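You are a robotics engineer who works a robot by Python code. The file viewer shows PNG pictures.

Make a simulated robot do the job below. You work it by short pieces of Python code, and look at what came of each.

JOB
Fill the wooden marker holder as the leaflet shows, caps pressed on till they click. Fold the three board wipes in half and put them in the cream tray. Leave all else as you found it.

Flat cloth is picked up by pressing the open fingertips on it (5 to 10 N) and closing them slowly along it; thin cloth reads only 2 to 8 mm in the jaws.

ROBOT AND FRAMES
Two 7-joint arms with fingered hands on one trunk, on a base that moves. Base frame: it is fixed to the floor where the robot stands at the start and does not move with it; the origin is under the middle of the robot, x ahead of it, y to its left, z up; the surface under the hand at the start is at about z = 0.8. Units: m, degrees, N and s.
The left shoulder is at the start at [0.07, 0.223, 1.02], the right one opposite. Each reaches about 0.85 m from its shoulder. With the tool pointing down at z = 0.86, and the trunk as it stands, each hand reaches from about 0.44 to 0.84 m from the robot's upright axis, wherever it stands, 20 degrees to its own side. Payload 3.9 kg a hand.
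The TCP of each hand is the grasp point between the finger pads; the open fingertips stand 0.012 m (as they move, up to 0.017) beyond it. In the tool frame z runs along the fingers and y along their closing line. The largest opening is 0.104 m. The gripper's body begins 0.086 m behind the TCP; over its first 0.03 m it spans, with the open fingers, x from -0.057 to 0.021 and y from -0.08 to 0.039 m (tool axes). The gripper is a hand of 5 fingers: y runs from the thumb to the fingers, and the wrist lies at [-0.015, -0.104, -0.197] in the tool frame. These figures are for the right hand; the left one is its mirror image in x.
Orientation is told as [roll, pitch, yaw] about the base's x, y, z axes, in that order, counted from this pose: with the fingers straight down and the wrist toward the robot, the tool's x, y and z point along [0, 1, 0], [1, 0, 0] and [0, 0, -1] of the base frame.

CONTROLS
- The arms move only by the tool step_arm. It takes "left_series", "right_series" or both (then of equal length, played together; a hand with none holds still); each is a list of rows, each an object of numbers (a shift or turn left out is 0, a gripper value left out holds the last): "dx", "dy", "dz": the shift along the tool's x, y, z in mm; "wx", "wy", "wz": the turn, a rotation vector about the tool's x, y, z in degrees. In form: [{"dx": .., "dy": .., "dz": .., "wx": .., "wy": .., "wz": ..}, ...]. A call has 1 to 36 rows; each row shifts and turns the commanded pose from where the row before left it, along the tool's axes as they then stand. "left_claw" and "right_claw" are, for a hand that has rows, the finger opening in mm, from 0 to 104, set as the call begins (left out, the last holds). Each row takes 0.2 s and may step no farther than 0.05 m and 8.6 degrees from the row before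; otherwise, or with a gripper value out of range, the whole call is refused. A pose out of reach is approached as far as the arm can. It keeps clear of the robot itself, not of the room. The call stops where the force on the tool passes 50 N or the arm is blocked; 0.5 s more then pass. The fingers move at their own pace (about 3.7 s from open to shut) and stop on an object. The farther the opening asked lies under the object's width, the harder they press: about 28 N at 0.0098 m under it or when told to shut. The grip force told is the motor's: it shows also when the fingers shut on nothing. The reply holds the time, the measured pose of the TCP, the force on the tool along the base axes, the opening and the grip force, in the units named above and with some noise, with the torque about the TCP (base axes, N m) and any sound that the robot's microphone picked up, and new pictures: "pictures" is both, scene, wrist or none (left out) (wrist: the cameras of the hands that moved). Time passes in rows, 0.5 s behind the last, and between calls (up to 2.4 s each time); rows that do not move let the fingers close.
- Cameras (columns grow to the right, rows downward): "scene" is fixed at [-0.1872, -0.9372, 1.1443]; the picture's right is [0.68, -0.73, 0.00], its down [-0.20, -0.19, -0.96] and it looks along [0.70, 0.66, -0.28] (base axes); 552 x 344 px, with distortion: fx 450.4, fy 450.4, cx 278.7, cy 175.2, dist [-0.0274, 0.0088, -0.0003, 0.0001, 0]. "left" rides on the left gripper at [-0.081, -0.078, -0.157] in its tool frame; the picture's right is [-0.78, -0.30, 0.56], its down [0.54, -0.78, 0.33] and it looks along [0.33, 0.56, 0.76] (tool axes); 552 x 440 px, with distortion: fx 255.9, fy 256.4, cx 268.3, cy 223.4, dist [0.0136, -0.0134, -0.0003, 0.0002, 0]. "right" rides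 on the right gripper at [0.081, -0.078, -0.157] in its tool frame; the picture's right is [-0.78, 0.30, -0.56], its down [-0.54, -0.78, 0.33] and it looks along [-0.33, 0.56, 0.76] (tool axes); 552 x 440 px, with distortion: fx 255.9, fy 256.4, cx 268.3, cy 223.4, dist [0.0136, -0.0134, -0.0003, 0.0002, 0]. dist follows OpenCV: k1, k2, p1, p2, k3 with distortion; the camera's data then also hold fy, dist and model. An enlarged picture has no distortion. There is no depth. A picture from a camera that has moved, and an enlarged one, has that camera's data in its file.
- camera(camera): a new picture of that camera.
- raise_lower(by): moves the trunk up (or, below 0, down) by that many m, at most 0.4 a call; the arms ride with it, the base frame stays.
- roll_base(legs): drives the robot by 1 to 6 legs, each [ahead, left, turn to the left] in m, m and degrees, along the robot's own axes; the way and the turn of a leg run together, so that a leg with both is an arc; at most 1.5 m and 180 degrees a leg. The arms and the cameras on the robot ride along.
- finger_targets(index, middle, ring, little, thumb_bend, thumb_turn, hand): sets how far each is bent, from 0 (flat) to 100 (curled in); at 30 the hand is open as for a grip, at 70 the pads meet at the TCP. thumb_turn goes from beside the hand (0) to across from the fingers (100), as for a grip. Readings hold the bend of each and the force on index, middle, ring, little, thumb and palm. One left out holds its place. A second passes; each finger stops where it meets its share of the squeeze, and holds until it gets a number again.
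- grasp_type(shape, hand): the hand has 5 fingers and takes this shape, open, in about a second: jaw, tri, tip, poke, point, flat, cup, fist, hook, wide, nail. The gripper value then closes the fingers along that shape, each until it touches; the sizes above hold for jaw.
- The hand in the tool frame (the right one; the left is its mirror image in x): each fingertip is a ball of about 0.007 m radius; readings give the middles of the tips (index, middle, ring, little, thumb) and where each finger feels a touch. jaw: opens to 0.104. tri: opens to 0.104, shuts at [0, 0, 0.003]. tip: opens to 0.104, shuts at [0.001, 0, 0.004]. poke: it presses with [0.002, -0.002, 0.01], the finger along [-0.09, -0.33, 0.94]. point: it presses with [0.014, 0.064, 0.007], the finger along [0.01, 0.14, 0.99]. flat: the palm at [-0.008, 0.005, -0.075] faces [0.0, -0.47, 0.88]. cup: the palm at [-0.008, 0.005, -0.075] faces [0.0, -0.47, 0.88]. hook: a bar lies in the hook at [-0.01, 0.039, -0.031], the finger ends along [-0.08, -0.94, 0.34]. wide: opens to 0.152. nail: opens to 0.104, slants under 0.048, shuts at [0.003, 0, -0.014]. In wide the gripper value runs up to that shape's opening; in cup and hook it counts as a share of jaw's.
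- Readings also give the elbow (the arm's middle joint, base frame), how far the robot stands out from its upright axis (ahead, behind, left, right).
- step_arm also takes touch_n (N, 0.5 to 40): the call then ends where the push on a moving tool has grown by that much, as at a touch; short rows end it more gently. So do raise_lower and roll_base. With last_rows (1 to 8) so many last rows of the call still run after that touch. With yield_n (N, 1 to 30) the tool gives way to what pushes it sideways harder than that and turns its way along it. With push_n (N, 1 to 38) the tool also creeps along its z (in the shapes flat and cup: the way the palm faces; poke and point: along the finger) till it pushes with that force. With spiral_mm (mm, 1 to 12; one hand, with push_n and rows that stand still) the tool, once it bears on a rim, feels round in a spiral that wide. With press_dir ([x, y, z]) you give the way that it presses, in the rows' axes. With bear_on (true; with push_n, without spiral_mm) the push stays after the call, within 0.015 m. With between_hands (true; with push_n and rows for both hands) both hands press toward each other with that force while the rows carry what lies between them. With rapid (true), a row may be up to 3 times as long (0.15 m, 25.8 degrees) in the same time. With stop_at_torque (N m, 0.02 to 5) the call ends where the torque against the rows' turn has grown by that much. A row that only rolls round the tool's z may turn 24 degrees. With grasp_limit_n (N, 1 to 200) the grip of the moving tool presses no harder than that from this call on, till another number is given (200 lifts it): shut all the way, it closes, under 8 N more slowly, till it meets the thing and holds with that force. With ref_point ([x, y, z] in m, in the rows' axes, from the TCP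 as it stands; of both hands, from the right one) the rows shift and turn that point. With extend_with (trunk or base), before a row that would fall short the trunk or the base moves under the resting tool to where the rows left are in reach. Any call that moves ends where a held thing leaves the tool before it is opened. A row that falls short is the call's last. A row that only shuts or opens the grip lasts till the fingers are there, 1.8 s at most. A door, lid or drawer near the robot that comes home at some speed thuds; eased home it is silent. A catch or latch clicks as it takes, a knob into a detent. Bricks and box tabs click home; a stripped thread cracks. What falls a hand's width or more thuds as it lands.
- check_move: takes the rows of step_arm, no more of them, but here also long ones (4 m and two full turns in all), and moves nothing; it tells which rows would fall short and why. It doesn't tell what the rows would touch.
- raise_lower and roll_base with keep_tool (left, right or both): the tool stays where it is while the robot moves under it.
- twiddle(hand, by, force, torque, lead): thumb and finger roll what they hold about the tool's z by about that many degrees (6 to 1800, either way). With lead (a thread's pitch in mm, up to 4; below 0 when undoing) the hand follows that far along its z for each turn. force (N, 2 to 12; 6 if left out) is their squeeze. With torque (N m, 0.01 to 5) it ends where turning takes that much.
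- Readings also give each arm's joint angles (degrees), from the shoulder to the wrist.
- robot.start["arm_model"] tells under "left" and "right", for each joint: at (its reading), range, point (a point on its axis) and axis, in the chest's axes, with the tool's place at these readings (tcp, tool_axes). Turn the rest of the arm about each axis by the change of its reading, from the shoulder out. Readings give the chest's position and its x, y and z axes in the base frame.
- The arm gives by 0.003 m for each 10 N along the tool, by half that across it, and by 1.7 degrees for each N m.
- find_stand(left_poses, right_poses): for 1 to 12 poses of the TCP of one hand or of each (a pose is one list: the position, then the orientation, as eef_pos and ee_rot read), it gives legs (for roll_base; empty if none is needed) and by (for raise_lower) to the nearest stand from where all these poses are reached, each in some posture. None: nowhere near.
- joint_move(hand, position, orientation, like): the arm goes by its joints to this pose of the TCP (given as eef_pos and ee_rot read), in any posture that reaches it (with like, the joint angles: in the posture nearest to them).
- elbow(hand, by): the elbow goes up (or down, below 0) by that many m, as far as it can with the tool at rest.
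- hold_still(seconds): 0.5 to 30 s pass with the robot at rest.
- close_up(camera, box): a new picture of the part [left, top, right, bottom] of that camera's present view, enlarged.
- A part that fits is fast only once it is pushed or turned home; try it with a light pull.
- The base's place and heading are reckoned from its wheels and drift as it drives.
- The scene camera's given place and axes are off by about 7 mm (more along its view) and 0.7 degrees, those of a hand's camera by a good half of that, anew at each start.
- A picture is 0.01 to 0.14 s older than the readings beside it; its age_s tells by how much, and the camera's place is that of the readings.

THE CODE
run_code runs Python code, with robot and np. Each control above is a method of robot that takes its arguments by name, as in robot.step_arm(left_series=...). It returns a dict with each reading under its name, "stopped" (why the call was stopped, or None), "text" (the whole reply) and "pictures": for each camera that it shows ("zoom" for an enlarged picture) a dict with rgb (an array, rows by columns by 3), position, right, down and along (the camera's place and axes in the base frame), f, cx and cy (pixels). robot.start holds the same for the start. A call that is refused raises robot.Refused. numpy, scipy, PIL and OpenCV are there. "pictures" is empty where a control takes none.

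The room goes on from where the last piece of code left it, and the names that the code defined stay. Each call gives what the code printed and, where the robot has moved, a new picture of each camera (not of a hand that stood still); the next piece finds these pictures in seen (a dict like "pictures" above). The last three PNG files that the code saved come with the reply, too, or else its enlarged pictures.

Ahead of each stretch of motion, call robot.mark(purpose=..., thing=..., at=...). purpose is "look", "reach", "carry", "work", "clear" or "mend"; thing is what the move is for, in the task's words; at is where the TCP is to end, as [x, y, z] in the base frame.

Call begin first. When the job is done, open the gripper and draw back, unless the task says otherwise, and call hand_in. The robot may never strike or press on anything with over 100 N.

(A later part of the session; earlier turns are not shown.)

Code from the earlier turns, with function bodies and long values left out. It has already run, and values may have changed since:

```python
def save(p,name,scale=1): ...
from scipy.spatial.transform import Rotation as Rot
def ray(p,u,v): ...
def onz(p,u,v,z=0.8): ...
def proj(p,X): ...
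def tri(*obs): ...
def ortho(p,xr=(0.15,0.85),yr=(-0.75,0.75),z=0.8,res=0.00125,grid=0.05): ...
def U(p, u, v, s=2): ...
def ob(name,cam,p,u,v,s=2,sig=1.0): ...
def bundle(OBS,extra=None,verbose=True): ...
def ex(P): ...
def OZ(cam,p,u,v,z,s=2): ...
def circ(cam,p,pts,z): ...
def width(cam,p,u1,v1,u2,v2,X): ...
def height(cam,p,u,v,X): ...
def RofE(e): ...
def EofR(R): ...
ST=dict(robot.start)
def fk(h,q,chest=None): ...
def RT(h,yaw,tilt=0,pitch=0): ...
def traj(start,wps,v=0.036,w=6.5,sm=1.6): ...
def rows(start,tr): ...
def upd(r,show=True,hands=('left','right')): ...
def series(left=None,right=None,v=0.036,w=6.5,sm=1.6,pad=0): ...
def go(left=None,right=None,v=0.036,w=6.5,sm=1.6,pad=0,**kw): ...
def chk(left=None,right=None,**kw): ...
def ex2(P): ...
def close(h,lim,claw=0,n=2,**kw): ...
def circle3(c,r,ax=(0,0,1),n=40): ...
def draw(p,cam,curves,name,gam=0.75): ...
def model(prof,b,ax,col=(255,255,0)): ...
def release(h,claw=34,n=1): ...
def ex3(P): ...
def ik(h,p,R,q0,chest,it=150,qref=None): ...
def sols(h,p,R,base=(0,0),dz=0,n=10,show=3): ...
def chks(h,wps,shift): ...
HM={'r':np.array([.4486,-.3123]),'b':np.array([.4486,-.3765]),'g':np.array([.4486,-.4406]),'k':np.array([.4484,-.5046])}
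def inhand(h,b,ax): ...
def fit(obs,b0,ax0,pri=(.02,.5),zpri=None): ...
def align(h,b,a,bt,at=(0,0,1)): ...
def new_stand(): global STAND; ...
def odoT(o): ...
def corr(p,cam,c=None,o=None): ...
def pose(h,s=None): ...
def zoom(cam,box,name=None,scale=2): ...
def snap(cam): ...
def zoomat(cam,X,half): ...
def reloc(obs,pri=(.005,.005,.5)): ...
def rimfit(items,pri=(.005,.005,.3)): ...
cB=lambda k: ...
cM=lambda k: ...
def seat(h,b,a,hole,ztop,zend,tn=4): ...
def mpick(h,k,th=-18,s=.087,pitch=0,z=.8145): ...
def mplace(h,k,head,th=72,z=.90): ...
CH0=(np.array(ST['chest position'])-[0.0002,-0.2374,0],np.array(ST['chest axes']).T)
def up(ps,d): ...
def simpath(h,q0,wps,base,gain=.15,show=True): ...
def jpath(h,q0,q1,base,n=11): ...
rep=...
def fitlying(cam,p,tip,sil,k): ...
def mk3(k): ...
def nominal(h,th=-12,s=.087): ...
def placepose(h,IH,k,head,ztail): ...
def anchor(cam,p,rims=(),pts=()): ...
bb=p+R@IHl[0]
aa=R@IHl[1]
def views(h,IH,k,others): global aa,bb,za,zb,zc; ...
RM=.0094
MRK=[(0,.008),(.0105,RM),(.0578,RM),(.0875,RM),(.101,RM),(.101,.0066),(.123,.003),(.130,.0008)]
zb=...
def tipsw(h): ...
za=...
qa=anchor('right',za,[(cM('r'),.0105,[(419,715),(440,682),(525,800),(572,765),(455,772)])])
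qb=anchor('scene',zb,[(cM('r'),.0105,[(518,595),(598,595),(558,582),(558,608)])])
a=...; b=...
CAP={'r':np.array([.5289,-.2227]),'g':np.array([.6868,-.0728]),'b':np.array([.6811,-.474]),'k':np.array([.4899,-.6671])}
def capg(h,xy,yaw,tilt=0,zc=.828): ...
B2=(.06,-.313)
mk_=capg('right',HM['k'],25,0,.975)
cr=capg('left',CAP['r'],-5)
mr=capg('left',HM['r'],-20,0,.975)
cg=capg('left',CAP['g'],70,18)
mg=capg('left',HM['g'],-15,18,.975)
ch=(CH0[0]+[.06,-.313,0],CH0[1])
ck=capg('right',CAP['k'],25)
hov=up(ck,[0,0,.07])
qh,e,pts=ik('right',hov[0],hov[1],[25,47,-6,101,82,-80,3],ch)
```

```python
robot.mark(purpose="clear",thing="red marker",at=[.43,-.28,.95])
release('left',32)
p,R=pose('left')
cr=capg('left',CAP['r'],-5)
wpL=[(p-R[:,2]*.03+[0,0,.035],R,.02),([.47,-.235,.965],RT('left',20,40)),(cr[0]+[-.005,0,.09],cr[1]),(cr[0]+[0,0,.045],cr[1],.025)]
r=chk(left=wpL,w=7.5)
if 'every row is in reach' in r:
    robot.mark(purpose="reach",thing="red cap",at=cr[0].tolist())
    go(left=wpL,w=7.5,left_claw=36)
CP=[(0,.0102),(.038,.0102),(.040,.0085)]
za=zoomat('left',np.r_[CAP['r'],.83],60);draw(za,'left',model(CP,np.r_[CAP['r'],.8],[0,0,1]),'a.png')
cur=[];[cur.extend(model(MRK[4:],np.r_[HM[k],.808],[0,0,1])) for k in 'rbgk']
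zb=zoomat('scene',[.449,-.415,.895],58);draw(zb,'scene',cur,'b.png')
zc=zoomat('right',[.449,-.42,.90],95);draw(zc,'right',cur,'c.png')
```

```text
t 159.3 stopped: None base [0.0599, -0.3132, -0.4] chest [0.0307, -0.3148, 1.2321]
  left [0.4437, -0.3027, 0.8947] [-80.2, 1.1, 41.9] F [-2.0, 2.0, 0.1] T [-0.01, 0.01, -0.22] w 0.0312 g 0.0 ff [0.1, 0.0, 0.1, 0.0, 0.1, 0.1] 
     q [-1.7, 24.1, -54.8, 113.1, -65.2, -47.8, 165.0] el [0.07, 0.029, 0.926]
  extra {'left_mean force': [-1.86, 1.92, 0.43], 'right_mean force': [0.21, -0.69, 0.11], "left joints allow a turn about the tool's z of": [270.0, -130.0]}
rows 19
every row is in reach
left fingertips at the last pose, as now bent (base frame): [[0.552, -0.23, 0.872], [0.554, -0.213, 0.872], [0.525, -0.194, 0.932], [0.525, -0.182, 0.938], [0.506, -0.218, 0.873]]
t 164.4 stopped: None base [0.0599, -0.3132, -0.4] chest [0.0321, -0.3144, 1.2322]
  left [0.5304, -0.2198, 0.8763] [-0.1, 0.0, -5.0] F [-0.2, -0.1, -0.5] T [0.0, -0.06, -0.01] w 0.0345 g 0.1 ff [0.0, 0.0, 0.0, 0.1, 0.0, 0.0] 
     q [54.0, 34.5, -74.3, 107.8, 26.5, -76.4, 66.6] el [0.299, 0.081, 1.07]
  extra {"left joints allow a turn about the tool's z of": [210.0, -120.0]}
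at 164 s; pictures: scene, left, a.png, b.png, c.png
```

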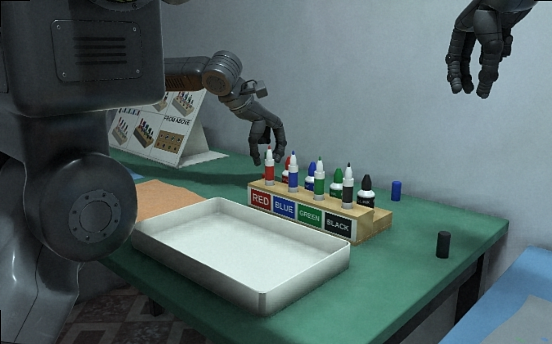

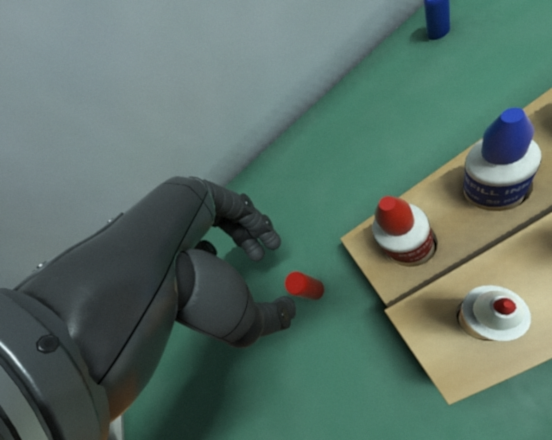

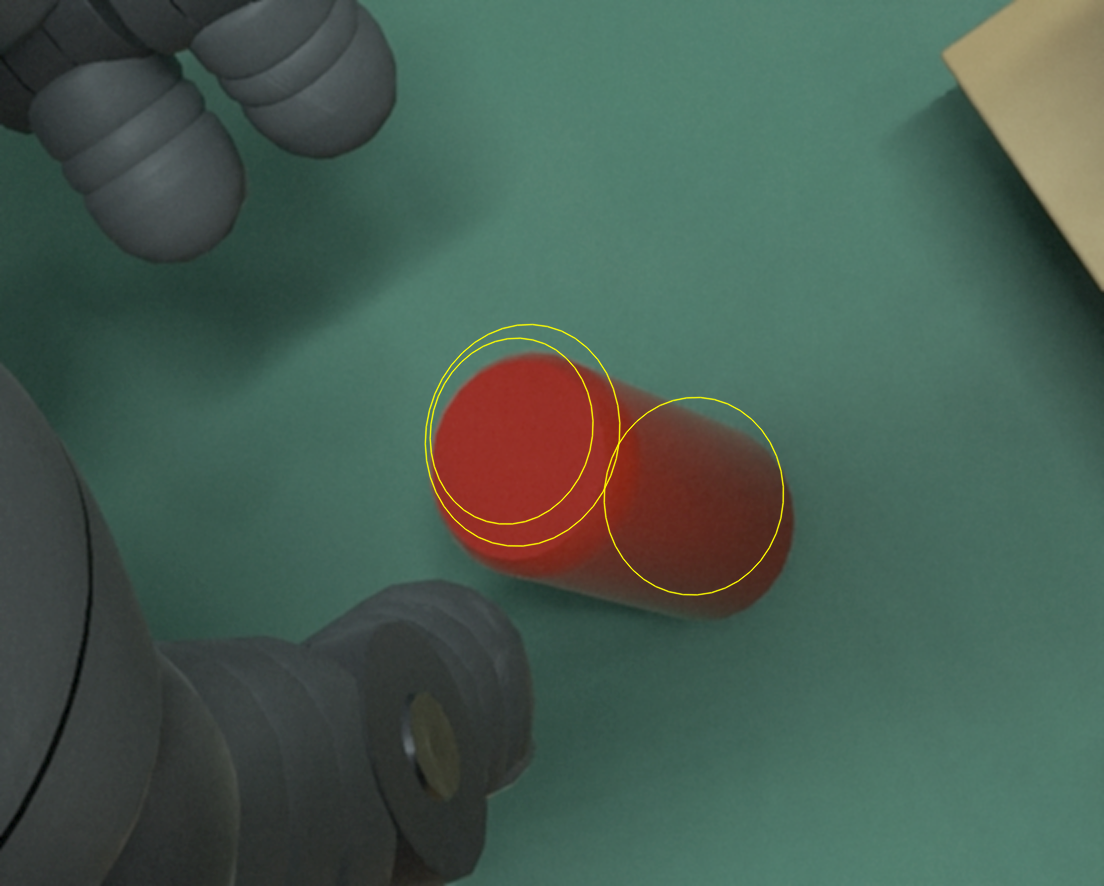

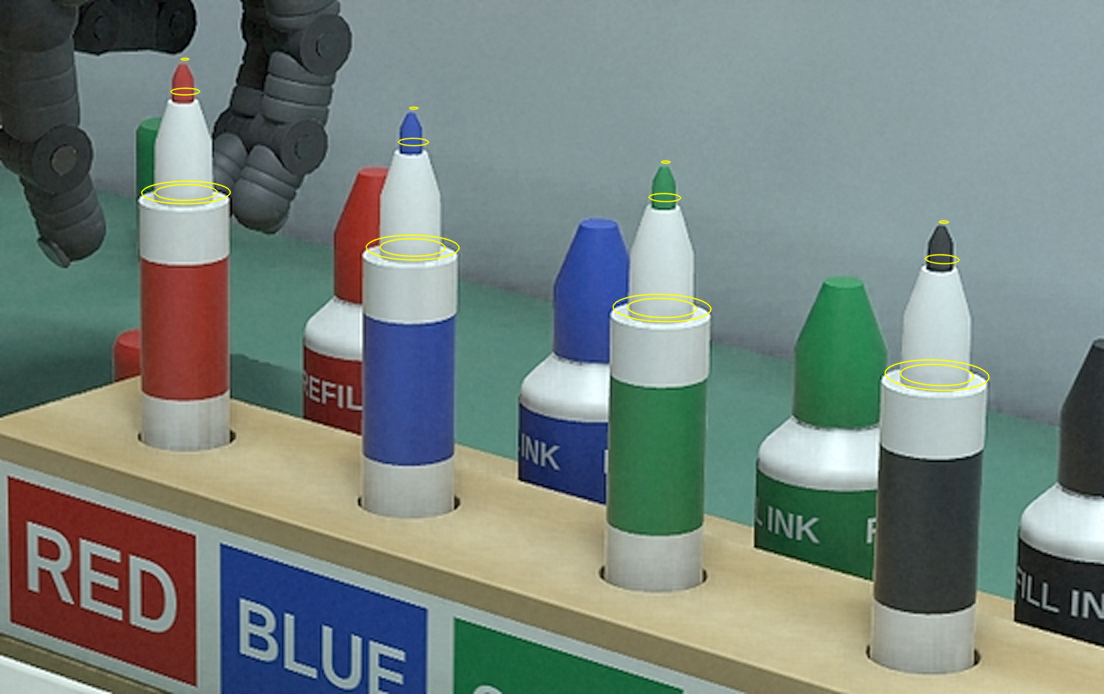

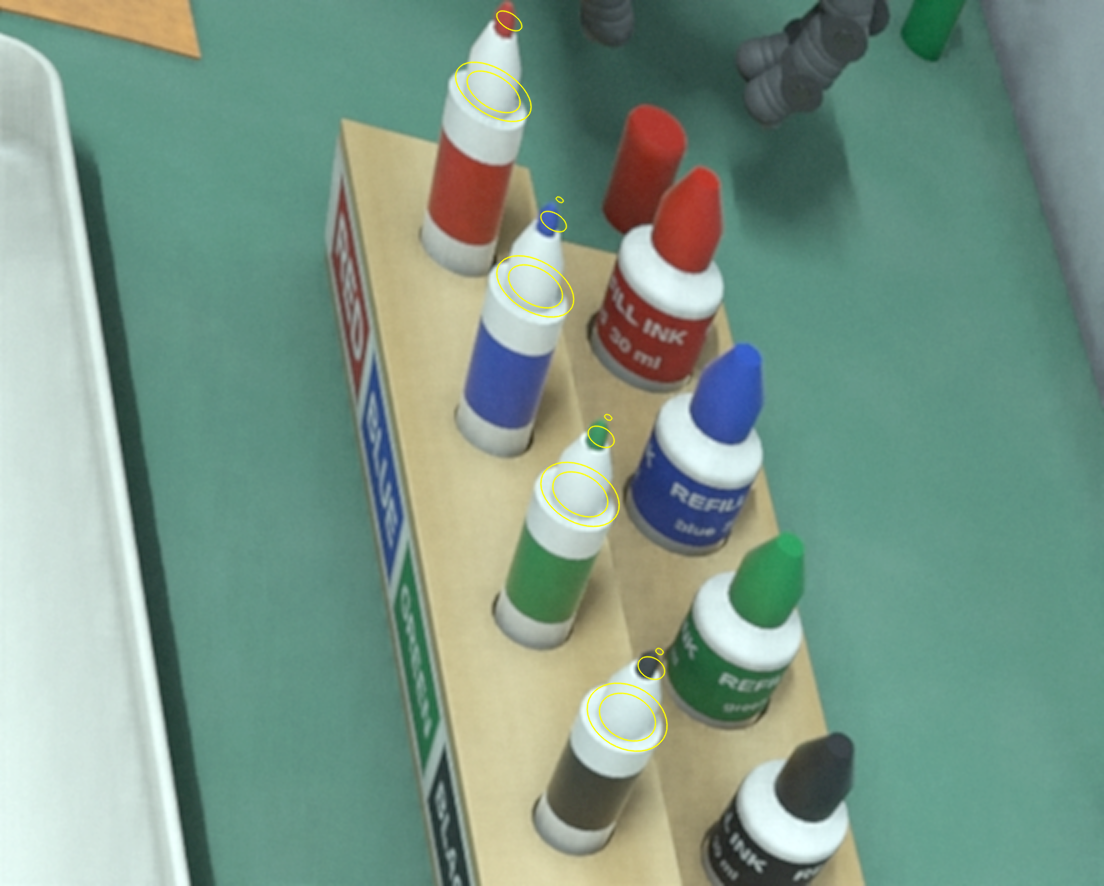

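```python
capL=OZ('left',za,521,454,.840)[:2];print('red cap',capL, circ('left',za,[(780,470),(794,520),(770,595),(715,619)],.8))
ck=capg('right',CAP['k'],25)
robot.mark(purpose="reach",thing="black cap",at=ck[0].tolist())
pp,ee=rep(*up(ck,[0,0,.05]))
r=upd(robot.joint_move(hand='right',position=pp,orientation=ee,like=[7,54,-5,109,60,-67,-6]),hands=['right'])
za=zoomat('right',np.r_[CAP['k'],.83],60);draw(za,'right',model(CP,np.r_[CAP['k'],.8],[0,0,1]),'a.png')
```

```text
red cap [ 0.5263 -0.2226] (array([ 0.5251, -0.2228]), np.float64(0.01895003466117543))
t 166.8 stopped: None base [0.0599, -0.3132, -0.4] chest [0.0324, -0.314, 1.2317]
  right [0.4921, -0.6646, 0.8818] [0.1, 0.0, 25.2] F [0.5, -0.1, 0.1] T [0.01, 0.09, 0.03] w 0.0363 g 0.1 ff [0.1, 0.1, 0.0, 0.0, 0.0, 0.1] 
     q [6.3, 53.5, -6.7, 106.7, 60.0, -63.5, -8.2] el [0.113, -0.797, 1.038]
at 167 s; pictures: scene, right, a.png
```

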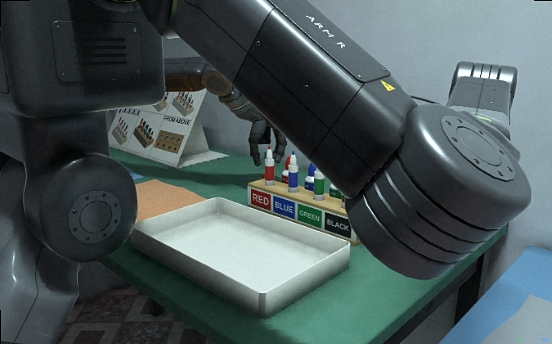

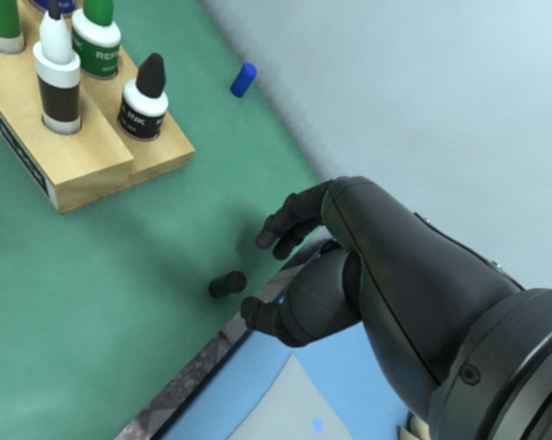

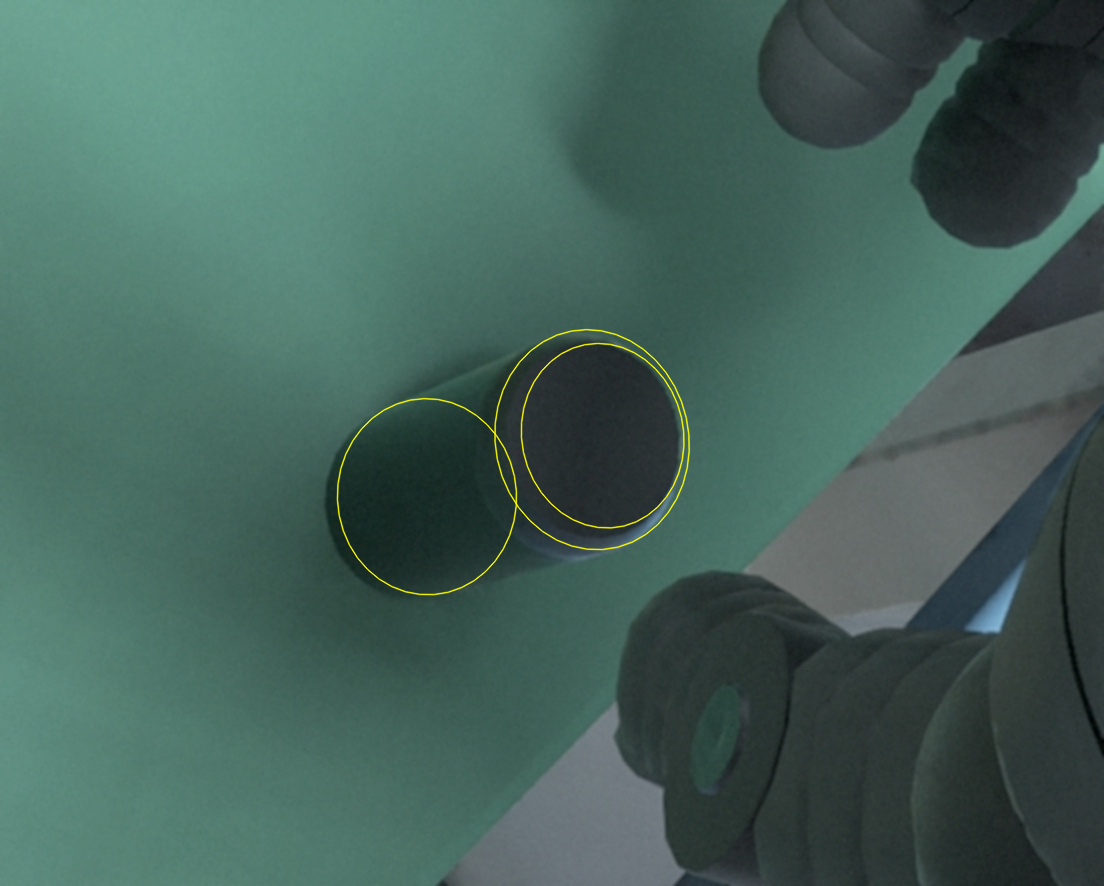

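```python
capR=OZ('right',za,597,440,.840)[:2];capL=np.array([.5259,-.2227]);print(capR)
ck=capg('right',capR,25);cr=capg('left',capL,-5)
go(left=[(cr[0]+[0,0,.025],cr[1],.014),(*cr,.012)],right=[(ck[0]+[0,0,.025],ck[1],.014),(*ck,.012)],sm=1.2)
r=upd(robot.step_arm(left_series=[dict(dx=0.0)],right_series=[dict(dx=0.0)],left_claw=0,right_claw=0,grasp_limit_n=28))
IHr=inhand('right',np.r_[capR,.8],[0,0,1]);IHl=inhand('left',np.r_[capL,.8],[0,0,1]);print(IHr,IHl)
```

```text
[ 0.489  -0.6671]
t 168.5 stopped: None base [0.0599, -0.3132, -0.4] chest [0.0322, -0.314, 1.2317]
  left [0.5267, -0.2196, 0.8317] [0.0, 0.1, -4.6] F [-0.1, 0.1, -0.3] T [-0.02, -0.04, -0.02] w 0.0345 g 0.1 ff [0.0, 0.0, 0.0, 0.1, 0.0, 0.0] 
     q [49.6, 33.4, -75.9, 104.0, 21.4, -72.2, 68.0] el [0.288, 0.075, 1.05]
  right [0.4904, -0.6641, 0.8319] [0.1, 0.0, 25.2] F [0.0, -0.5, 0.5] T [0.06, 0.03, 0.03] w 0.0363 g 0.1 ff [0.0, 0.0, 0.0, 0.0, 0.0, 0.0] 
     q [4.0, 50.2, -9.0, 101.9, 57.4, -57.8, -11.9] el [0.106, -0.785, 1.021]
  extra {"left joints allow a turn about the tool's z of": [210.0, -120.0], "right joints allow a turn about the tool's z of": [240.0, -170.0]}
t 170.5 stopped: None base [0.0599, -0.3132, -0.4] chest [0.0323, -0.314, 1.2316]
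  left [0.5264, -0.2198, 0.8318] [-0.1, 0.1, -4.6] F [-0.3, 0.2, -0.4] T [-0.03, -0.07, -0.02] w 0.0111 g 19.6 ff [10.3, 11.2, 0.0, 0.1, 17.4, 0.1] 
     q [49.6, 33.4, -75.9, 104.0, 21.4, -72.2, 68.0] el [0.288, 0.075, 1.05]
  right [0.4906, -0.6639, 0.8318] [0.0, 0.0, 25.2] F [0.2, -0.6, 0.5] T [0.06, 0.06, 0.05] w 0.0111 g 19.8 ff [7.8, 7.6, 0.0, 0.0, 17.1, 0.0] 
     q [4.0, 50.2, -9.1, 101.9, 57.4, -57.8, -11.9] el [0.106, -0.785, 1.021]
  extra {'left_mean force': [-0.18, 0.16, -0.22], 'left_touch': [[-0.005, 0.0086, 0.0033], [0.008, 0.0078, 0.005], None, None, [-0.001, -0.008, 0.001]], 'right_mean force': [0.14, -0.57, 0.71], 'right_touch': [[0.0064, 0.0087, 0.0027], [-0.006, 0.0075, 0.0038], None, None, [0.0, -0.0079, 0.003]], "left joints allow a turn about the tool's z of": [210.0, -120.0], "right joints allow a turn about the tool's z of": [240.0, -170.0]}
(array([-0.0004,  0.0002,  0.0318]), array([ 0.,  0., -1.])) (array([0.0002, 0.0004, 0.0318]), array([-0.0017, -0.0017, -1.    ]))
at 170 s; pictures: scene, right, left
```

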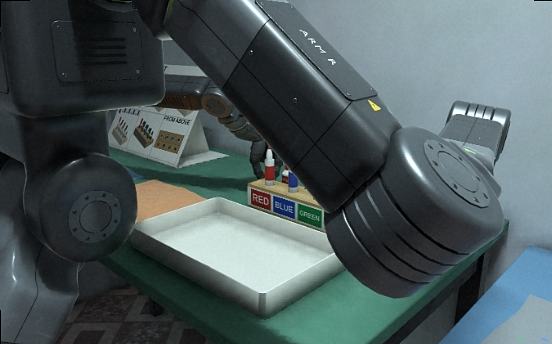

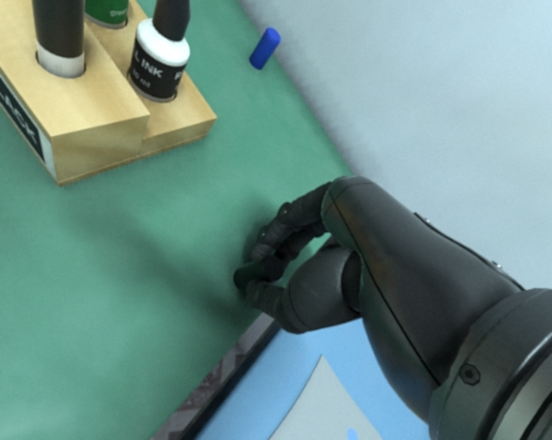

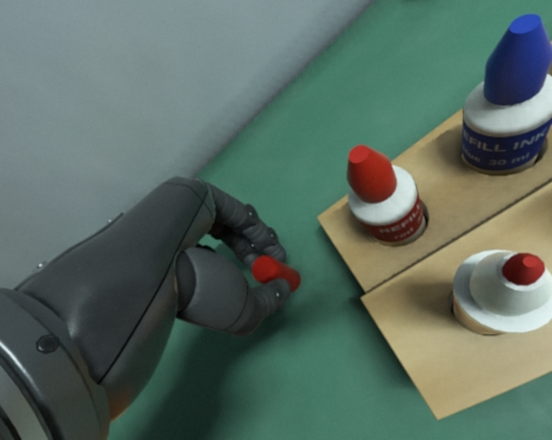

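```python
TIP={k:np.r_[HM[k]+[-.0005,0],.937] for k in 'rbgk'}
def cappose(h,IH,k,yaw,tilt,zb=.942):
    R=RT(h,yaw,tilt);a=R@IH[1];c=np.cross(a,[0,0,1.]);R=Rot.from_rotvec(c/max(np.linalg.norm(c),1e-9)*np.arctan2(np.linalg.norm(c),a[2])).as_matrix()@R
    return np.r_[TIP[k][:2],zb]-R@IH[0],R
tk=cappose('right',IHr,'k',25,0)
pl,Rl_=pose('left');pr,Rr_=pose('right')
wpR=[(pr+[0,0,.06],Rr_,.025),([.47,-.60,.99],Rr_),(tk[0]+[0,-.005,.018],tk[1],.03),(*tk,.014)]
wpL=[(pl+[0,0,.06],Rl_,.025),([.48,-.21,.985],RT('left',-15))]
r=chk(left=wpL,right=wpR)
def capview(h,IH,k):
    global za,bb,aa
    p,R=pose(h);bb=p+R@IH[0];aa=R@IH[1]
    cur=model(CP,bb,aa)+model(MRK[3:],TIP[k]-[0,0,.1295],[0,0,1],(0,255,255))+[(circle3(cM(k),.0105),(255,0,255))]
    za=zoomat(h,bb+[0,0,-.025],75);draw(za,h,cur,'a.png',.6);save(za,'b.png',2)
if 'every row is in reach' in r:
    robot.mark(purpose="carry",thing="black cap (red one lifted too)",at=tk[0].tolist())
    go(left=wpL,right=wpR)
    capview('right',IHr,'k')
```

```text
rows 12
every row is in reach
left fingertips at the last pose, as now bent (base frame): [[0.49, -0.218, 0.981], [0.494, -0.199, 0.981], [0.48, -0.181, 1.047], [0.483, -0.17, 1.052], [0.468, -0.205, 0.983]]
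right fingertips at the last pose, as now bent (base frame): [[0.456, -0.488, 0.97], [0.464, -0.506, 0.969], [0.454, -0.527, 1.033], [0.457, -0.537, 1.04], [0.438, -0.507, 0.97]]
t 173.4 stopped: None base [0.0599, -0.3132, -0.4] chest [0.0323, -0.3132, 1.2327]
  left [0.4809, -0.2062, 0.985] [0.0, 0.1, -14.9] F [-0.3, 0.1, -0.4] T [-0.02, -0.05, -0.01] w 0.0099 g 19.7 ff [12.1, 15.1, 0.0, 0.0, 16.5, 0.0] 
     q [62.3, 42.5, -68.1, 125.4, 42.0, -84.6, 59.7] el [0.297, 0.119, 1.12]
  right [0.4495, -0.5008, 0.974] [0.0, 0.1, 25.2] F [0.2, -0.5, 0.1] T [0.08, 0.05, 0.04] w 0.009 g 19.7 ff [15.2, 18.6, 0.1, 0.0, 18.8, 0.1] 
     q [24.7, 43.7, -23.3, 131.5, 44.9, -88.6, 23.1] el [0.189, -0.756, 1.02]
  extra {'left_touch': [[-0.0058, 0.0072, 0.003], [0.0079, 0.0084, 0.0041], None, None, [0.0019, -0.008, 0.0024]], 'right_touch': [[0.0064, 0.0111, 0.0047], [-0.0048, 0.0072, 0.005], None, None, [0.0013, -0.0073, 0.003]], "left joints allow a turn about the tool's z of": [220.0, -110.0], "right joints allow a turn about the tool's z of": [40.0, -220.0]}
at 173 s; pictures: scene, right, left, a.png, b.png
```

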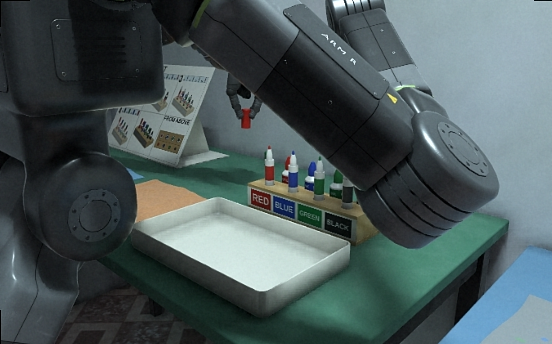

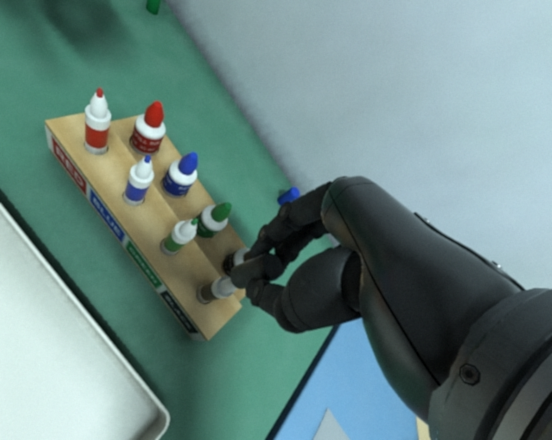

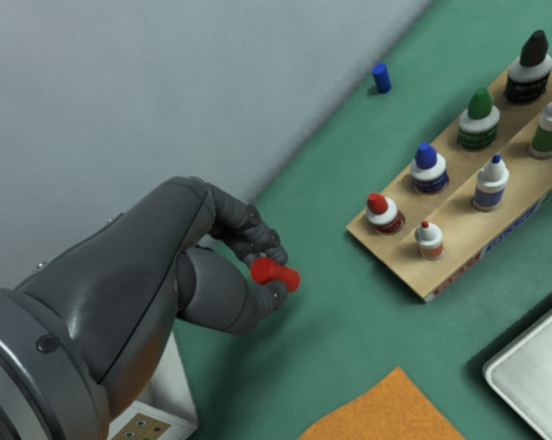

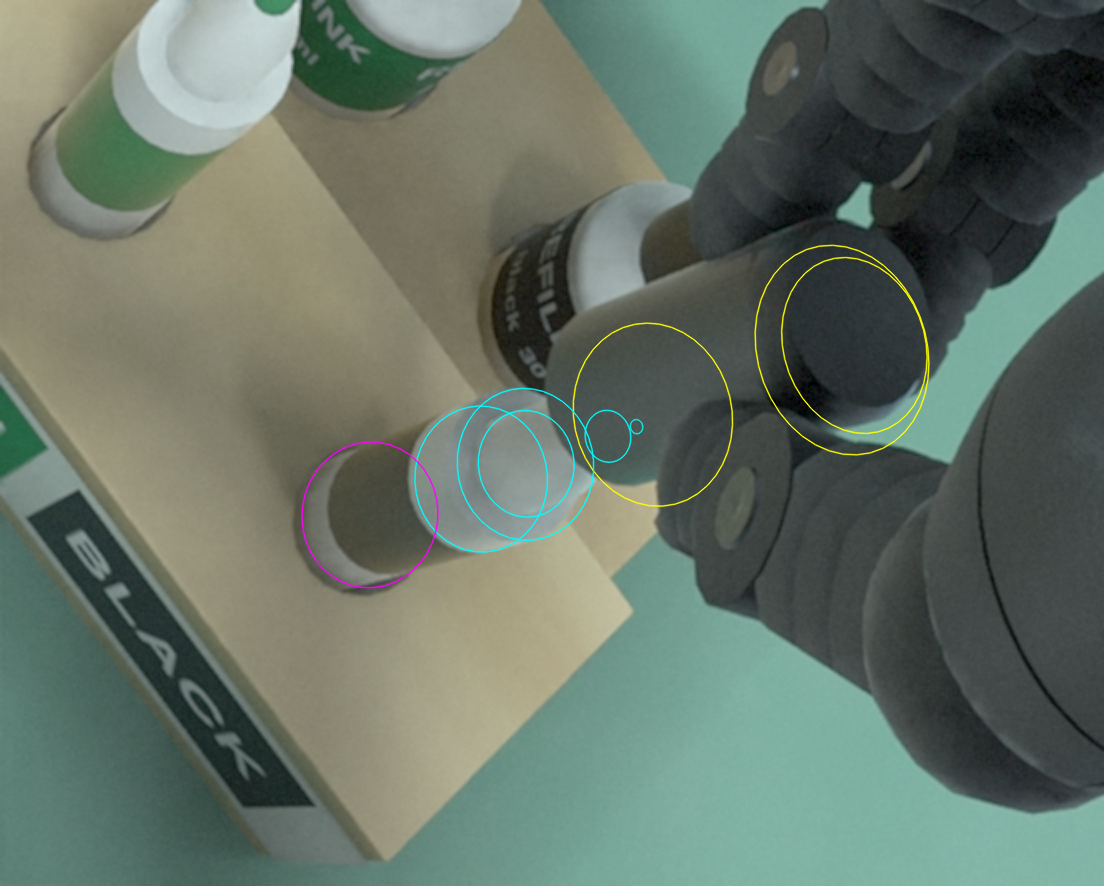

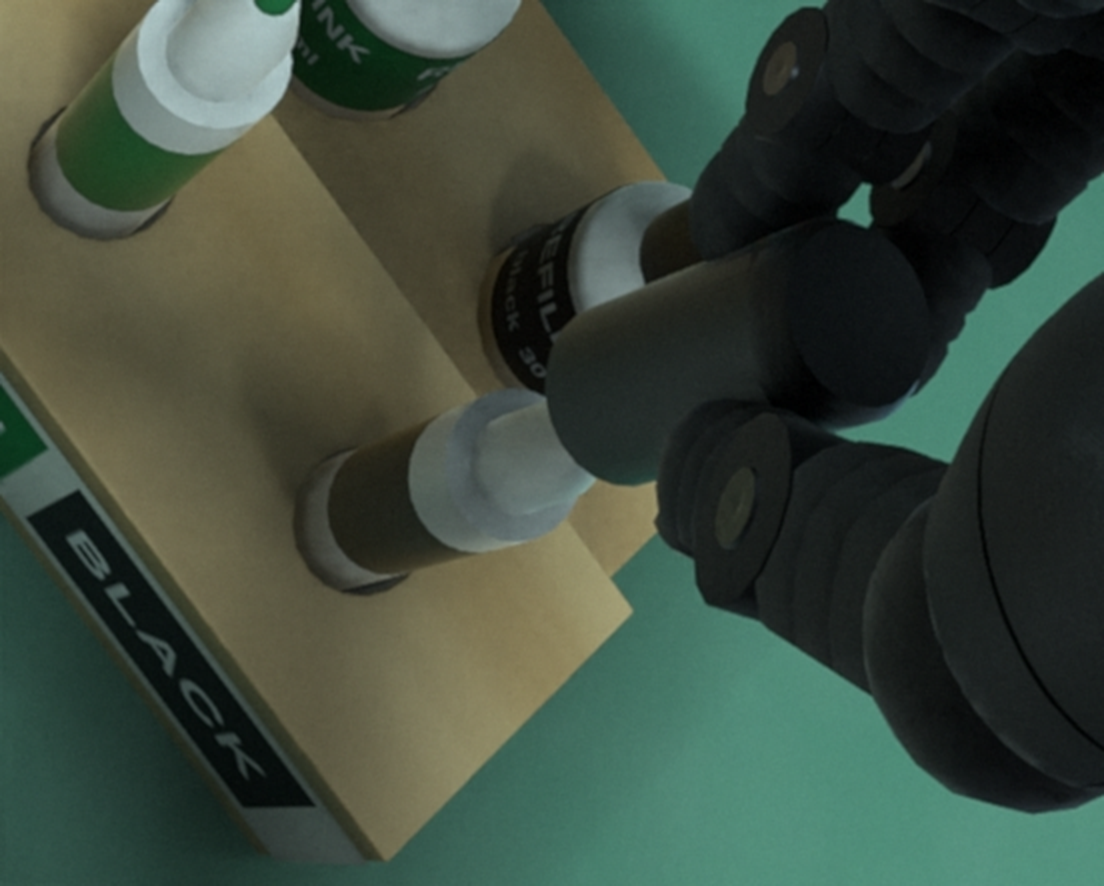

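```python
qa=anchor('right',za,[(cM('k'),.0105,[(294,520),(320,462),(362,594),(405,578)]),(cM('g'),.0105,[(28,165),(50,118),(105,240),(165,208)])])
bc,ac=fit([('cir',None,qa,0,.0102,[(547,385),(562,445),(600,480),(640,484),(562,328)]),('sil',None,qa,.0102,[(620,296),(700,264),(790,229)]),
   ('cir',None,qa,.040,.0088,[(880,232),(925,290),(925,365),(865,405),(793,330)]),('cir',None,qa,.0375,.0102,[(838,427),(835,218)])],bb,aa,pri=(.01,.1),zpri=.001)
bm,am=fit([('cir',None,qa,.0875,RM,[(409,475),(430,420),(440,538),(480,553)]),('cir',None,qa,.100,RM,[(510,389),(555,528),(452,465)]),('cir',None,qa,.0578,RM,[(329,505),(350,555)])],TIP['k']-[0,0,.1295],[0,0,1],pri=(.002,.02),zpri=.0007)
tipk=bm+am*.13;print('cap bottom',bc,'marker tip',tipk,'shoulder',bm+am*.1)
draw(qa,'scene',[] ,'c.png') if 0 else None
```

```text
right anchor shift mm [ 1.4 -0.  -0. ] res [-0.1  0.2  0.   0.2 -0.  -0.1  0.1 -0.2]
fit base [ 0.4473 -0.4996  0.9437] axis [ 0.1042 -0.0602  0.9927] tilt 6.9 res(mm) [-0.1  0.1  0.1 -0.1  0.1 -0.1 -0.  -0.   0.4  0.4  0.1 -0.1  0.3  0.4  0.1]
fit base [ 0.4491 -0.504   0.8076] axis [-0.0008 -0.002   1.    ] tilt 0.1 res(mm) [ 0.2  0.5  0.1  0.3 -0.1 -0.1 -0.3 -0.  -0.2]
cap bottom [ 0.4473 -0.4996  0.9437] marker tip [ 0.4489 -0.5042  0.9376] shoulder [ 0.449  -0.5042  0.9076]
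at 173 s; pictures: none, as the robot has not moved
```

```python
p,R=pose('left');bl=p+R@IHl[0];al=R@IHl[1]
zl=zoomat('left',bl+[0,0,.02],48);draw(zl,'left',model(CP,bl,al),'a.png',.6)
zs=zoomat('scene',bl+[0,0,.02],46);draw(zs,'scene',model(CP,bl,al),'b.png',.6)
```

```text
at 173 s; pictures: a.png, b.png
```

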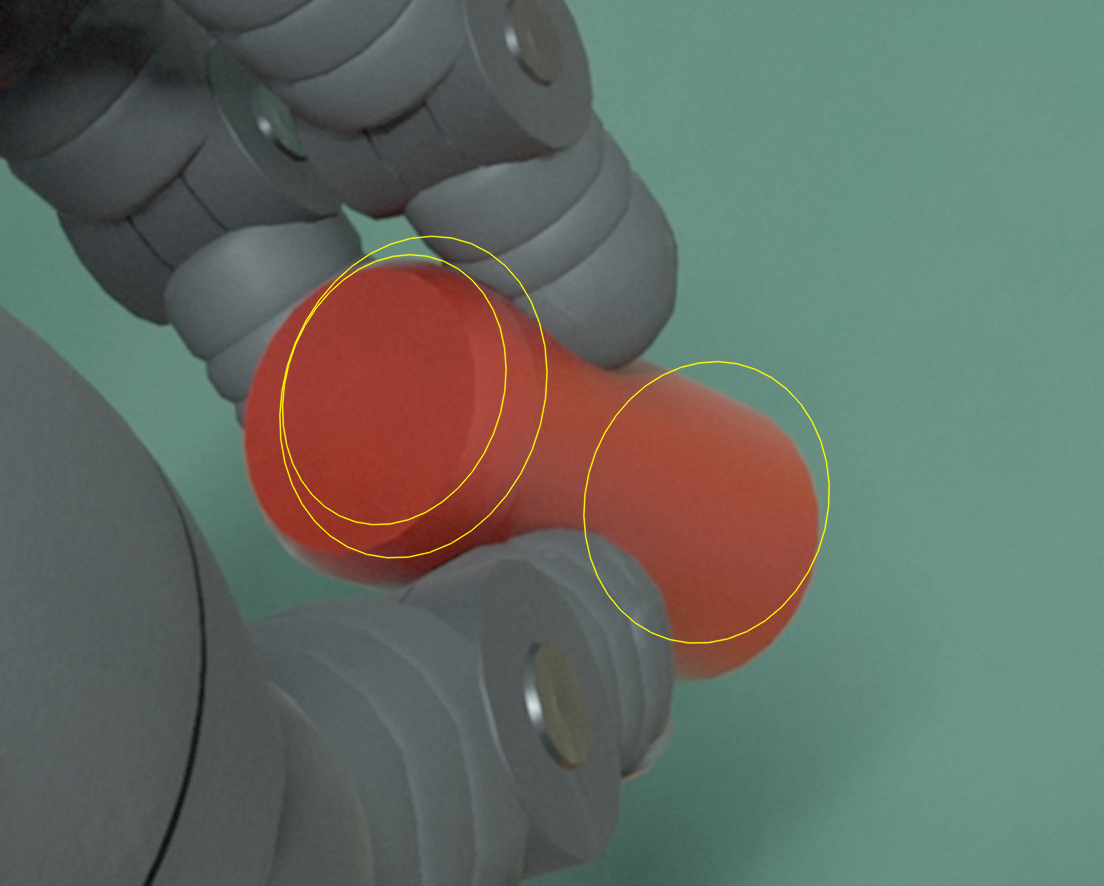

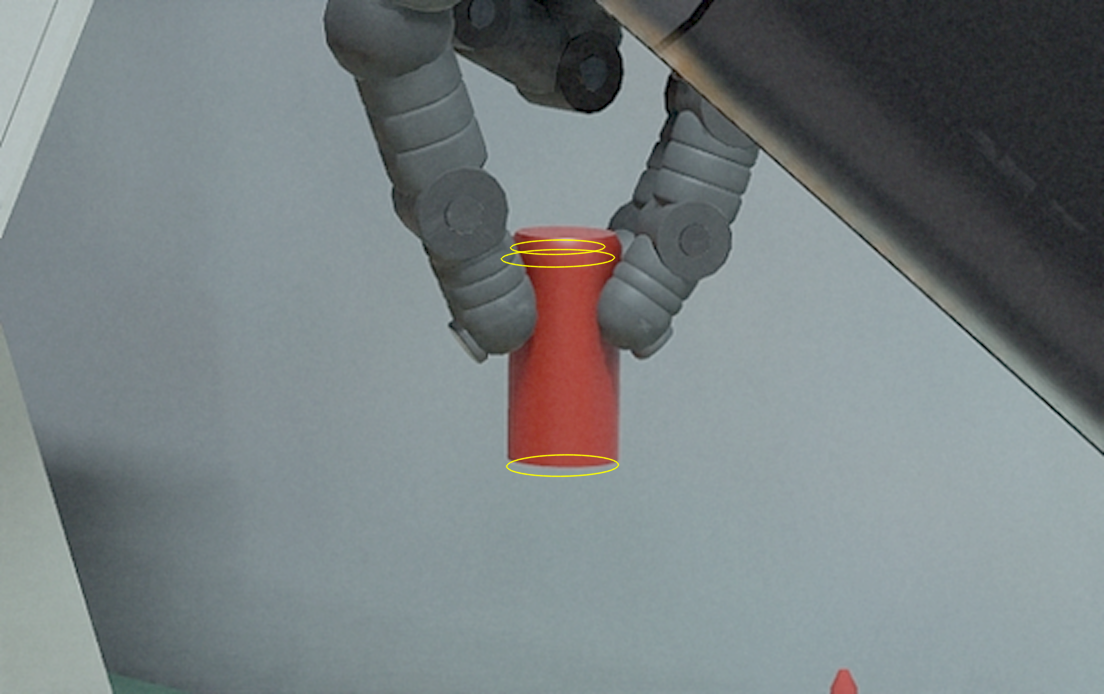

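```python
CP=[(0,.0102),(.039,.0102),(.041,.009)]
b_,a_=fit([('cir','left',zl,0,.0102,[(780,427),(818,520),(790,625),(710,678)]),('sil','left',zl,.0102,[(680,377)]),('cir','left',zl,.041,.009,[(245,430),(300,305),(400,268),(475,385),(440,495),(340,555)]),
  ('sil','scene',zs,.0102,[(509,400),(620,400),(508,455),(619,455)]),('pt','scene',zs,.041,[(566,233)]),('cir','scene',zs,0,.0102,[(563,466)])],bl,al)
IHl=inhand('left',b_,a_);print(IHl)
b1_,a1_=fit([('cir','left',zl,0,.0102,[(780,427),(818,520),(790,625),(710,678)]),('sil','left',zl,.0102,[(680,377)]),('cir','left',zl,.041,.009,[(245,430),(300,305),(400,268),(475,385),(440,495),(340,555)])],bl+[0,0,.002],al,pri=(.01,.1),zpri=.001)
bc,ac=fit([('cir',None,qa,0,.0102,[(547,385),(562,445),(600,480),(640,484),(562,328)]),('sil',None,qa,.0102,[(620,296),(700,264),(790,229)]),
   ('cir',None,qa,.041,.009,[(880,232),(925,290),(925,365),(865,405),(793,330)]),('cir',None,qa,.039,.0102,[(838,427),(835,218)])],bb+[0,0,.002],aa,pri=(.01,.1),zpri=.001)
```

```text
fit base [ 0.4804 -0.209   0.9544] axis [-0.0093  0.0413  0.9991] tilt 2.4 res(mm) [-1.7  0.1  1.7  2.6 -2.3 -0.1 -0.6 -0.2 -0.1 -0.1  0.2 -1.2  1.  -0.4  0.3 -0.2 -0.5 -3.1 -0.4]
(array([0.0001, 0.0003, 0.0306]), array([ 0.0375, -0.0214, -0.9991]))
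fit base [ 0.478  -0.2072  0.9547] axis [ 0.0375 -0.0058  0.9993] tilt 2.2 res(mm) [ 0.1 -0.1  0.1 -0.2 -0.1 -0.1 -0.2  0.  -0.2 -0.1  0. ]
fit base [ 0.4473 -0.4996  0.9438] axis [ 0.08   -0.0521  0.9954] tilt 5.5 res(mm) [-0.2  0.   0.1 -0.2  0.1 -0.1 -0.  -0.   0.1  0.1 -0.3 -0.4 -0.1  0.4 -0.1]
at 173 s; pictures: none, as the robot has not moved
```

```python
IHl=inhand('left',b1_,a1_)
robot.mark(purpose="work",thing="black cap pressed on",at=[.449,-.504,.938])
p0=pose('right')[0];IHr=inhand('right',bc,ac)
t1=align('right',bc,ac,[.449,-.5042,.940]);t2=(t1[0]-[0,0,.034],t1[1])
r=go(right=[(*t1,.003),(*t2,.005)],sm=1,touch_n=4)
def capbot(h,IH): p,R=pose(h);return p+R@IH[0]
print(capbot('right',IHr))
p,R=pose('right');bb=p+R@IHr[0]
za=zoomat('right',bb,60);draw(za,'right',model(CP,bb,R@IHr[1])+model(MRK[3:6],bm,am,(0,255,255)),'a.png',.55)
```

```text
t 176.1 stopped: stopped in row 10 (right hand): the force on the tool changed by as much as was asked; the commanded pose now lies on the row's line, as far along as the tool got base [0.0599, -0.3132, -0.4] chest [0.0321, -0.3131, 1.2327]
  right [0.4484, -0.5029, 0.9404] [-4.5, -2.8, 25.3] F [-0.3, 0.1, 1.4] T [0.05, 0.03, 0.0] w 0.0096 g 24.0 ff [12.9, 12.3, 0.0, 0.0, 21.4, 0.0] 
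     q [18.0, 44.7, -26.1, 132.7, 34.5, -81.4, 22.1] el [0.162, -0.759, 1.01]
  extra {'left_touch': [[-0.006, 0.0079, 0.0035], [0.0083, 0.0075, 0.005], None, None, [0.0001, -0.008, 0.0016]], 'right_touch': [[0.0054, 0.0097, 0.0041], [-0.0098, 0.0059, 0.0035], None, None, [-0.0021, -0.0066, 0.0026]], "right joints allow a turn about the tool's z of": [50.0, -220.0], 'stopped in row 10 (right hand)': "the force on the tool changed by as much as was asked; the commanded pose now lies on the row's line, as far along as the tool got"}
[ 0.4486 -0.5032  0.9101]
at 176 s; pictures: scene, right, a.png
```

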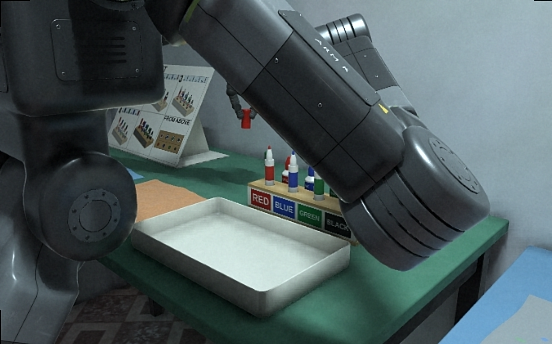

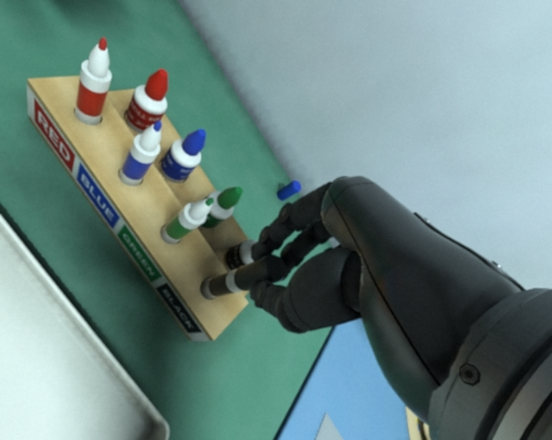

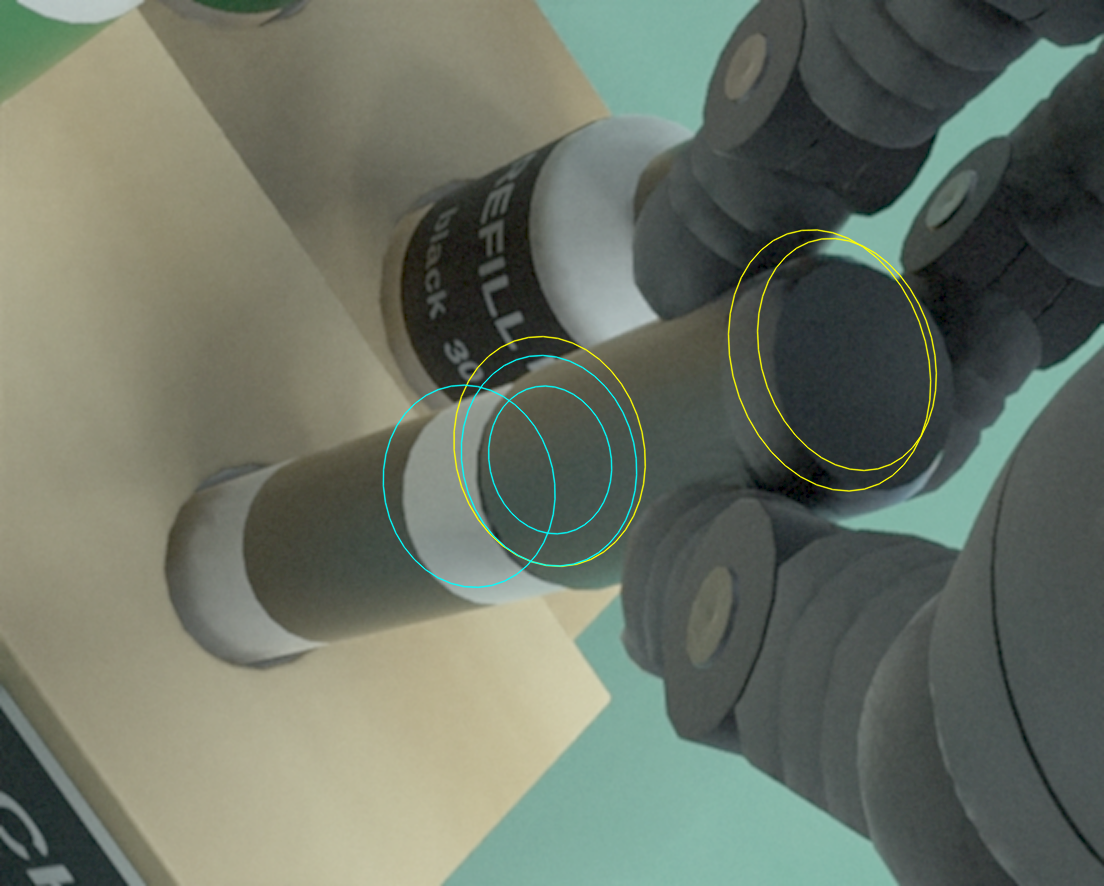

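```python
def press(h,F,n=6):
    p,R=pose(h);d=(R.T@[0,0,-1.]).tolist()
    r=robot.step_arm(**{h+'_series':[dict(dx=0.0)]*n},push_n=F,press_dir=d);upd(r,hands=[h])
    print([l for l in r['text'].split('\n') if not l.startswith(('left_','right_','chest','robot x','stands','trunk','time'))]);return r
r=press('right',22)
print(capbot('right',IHr))
p,R=pose('right');bb=p+R@IHr[0]
za=zoomat('right',bb,60);draw(za,'right',[],'a.png',.55)
```

```text
t 177.8 stopped: None base [0.0598, -0.3132, -0.4] chest [0.0297, -0.3123, 1.2327]
  right [0.4479, -0.5018, 0.9349] [-4.5, -3.6, 25.4] F [-3.5, -0.2, 17.2] T [0.19, -0.04, 0.05] w 0.009 g 27.9 ff [19.8, 9.2, 0.1, 0.0, 26.8, 0.0] 
     q [16.7, 44.7, -26.2, 132.2, 33.4, -79.3, 21.9] el [0.157, -0.76, 1.009]
  extra {'left_mean force': [-0.07, 0.05, -0.46], 'left_touch': [[-0.0057, 0.0068, 0.0037], [0.0086, 0.0078, 0.005], None, None, [-0.0004, -0.0076, 0.0023]], 'right_mean force': [-1.17, -0.62, 14.75], 'right_touch': [[0.009, 0.0126, 0.0038], [-0.0088, 0.0037, 0.0016], None, None, [-0.0016, -0.0021, 0.0012]], "right joints allow a turn about the tool's z of": [80.0, -220.0], 'heard': 'snap'}
["right joints allow a turn about the tool's z of: [80.0, -220.0]", 'heard: snap']
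[ 0.4485 -0.5019  0.9047]
at 178 s; pictures: scene, right, a.png
```

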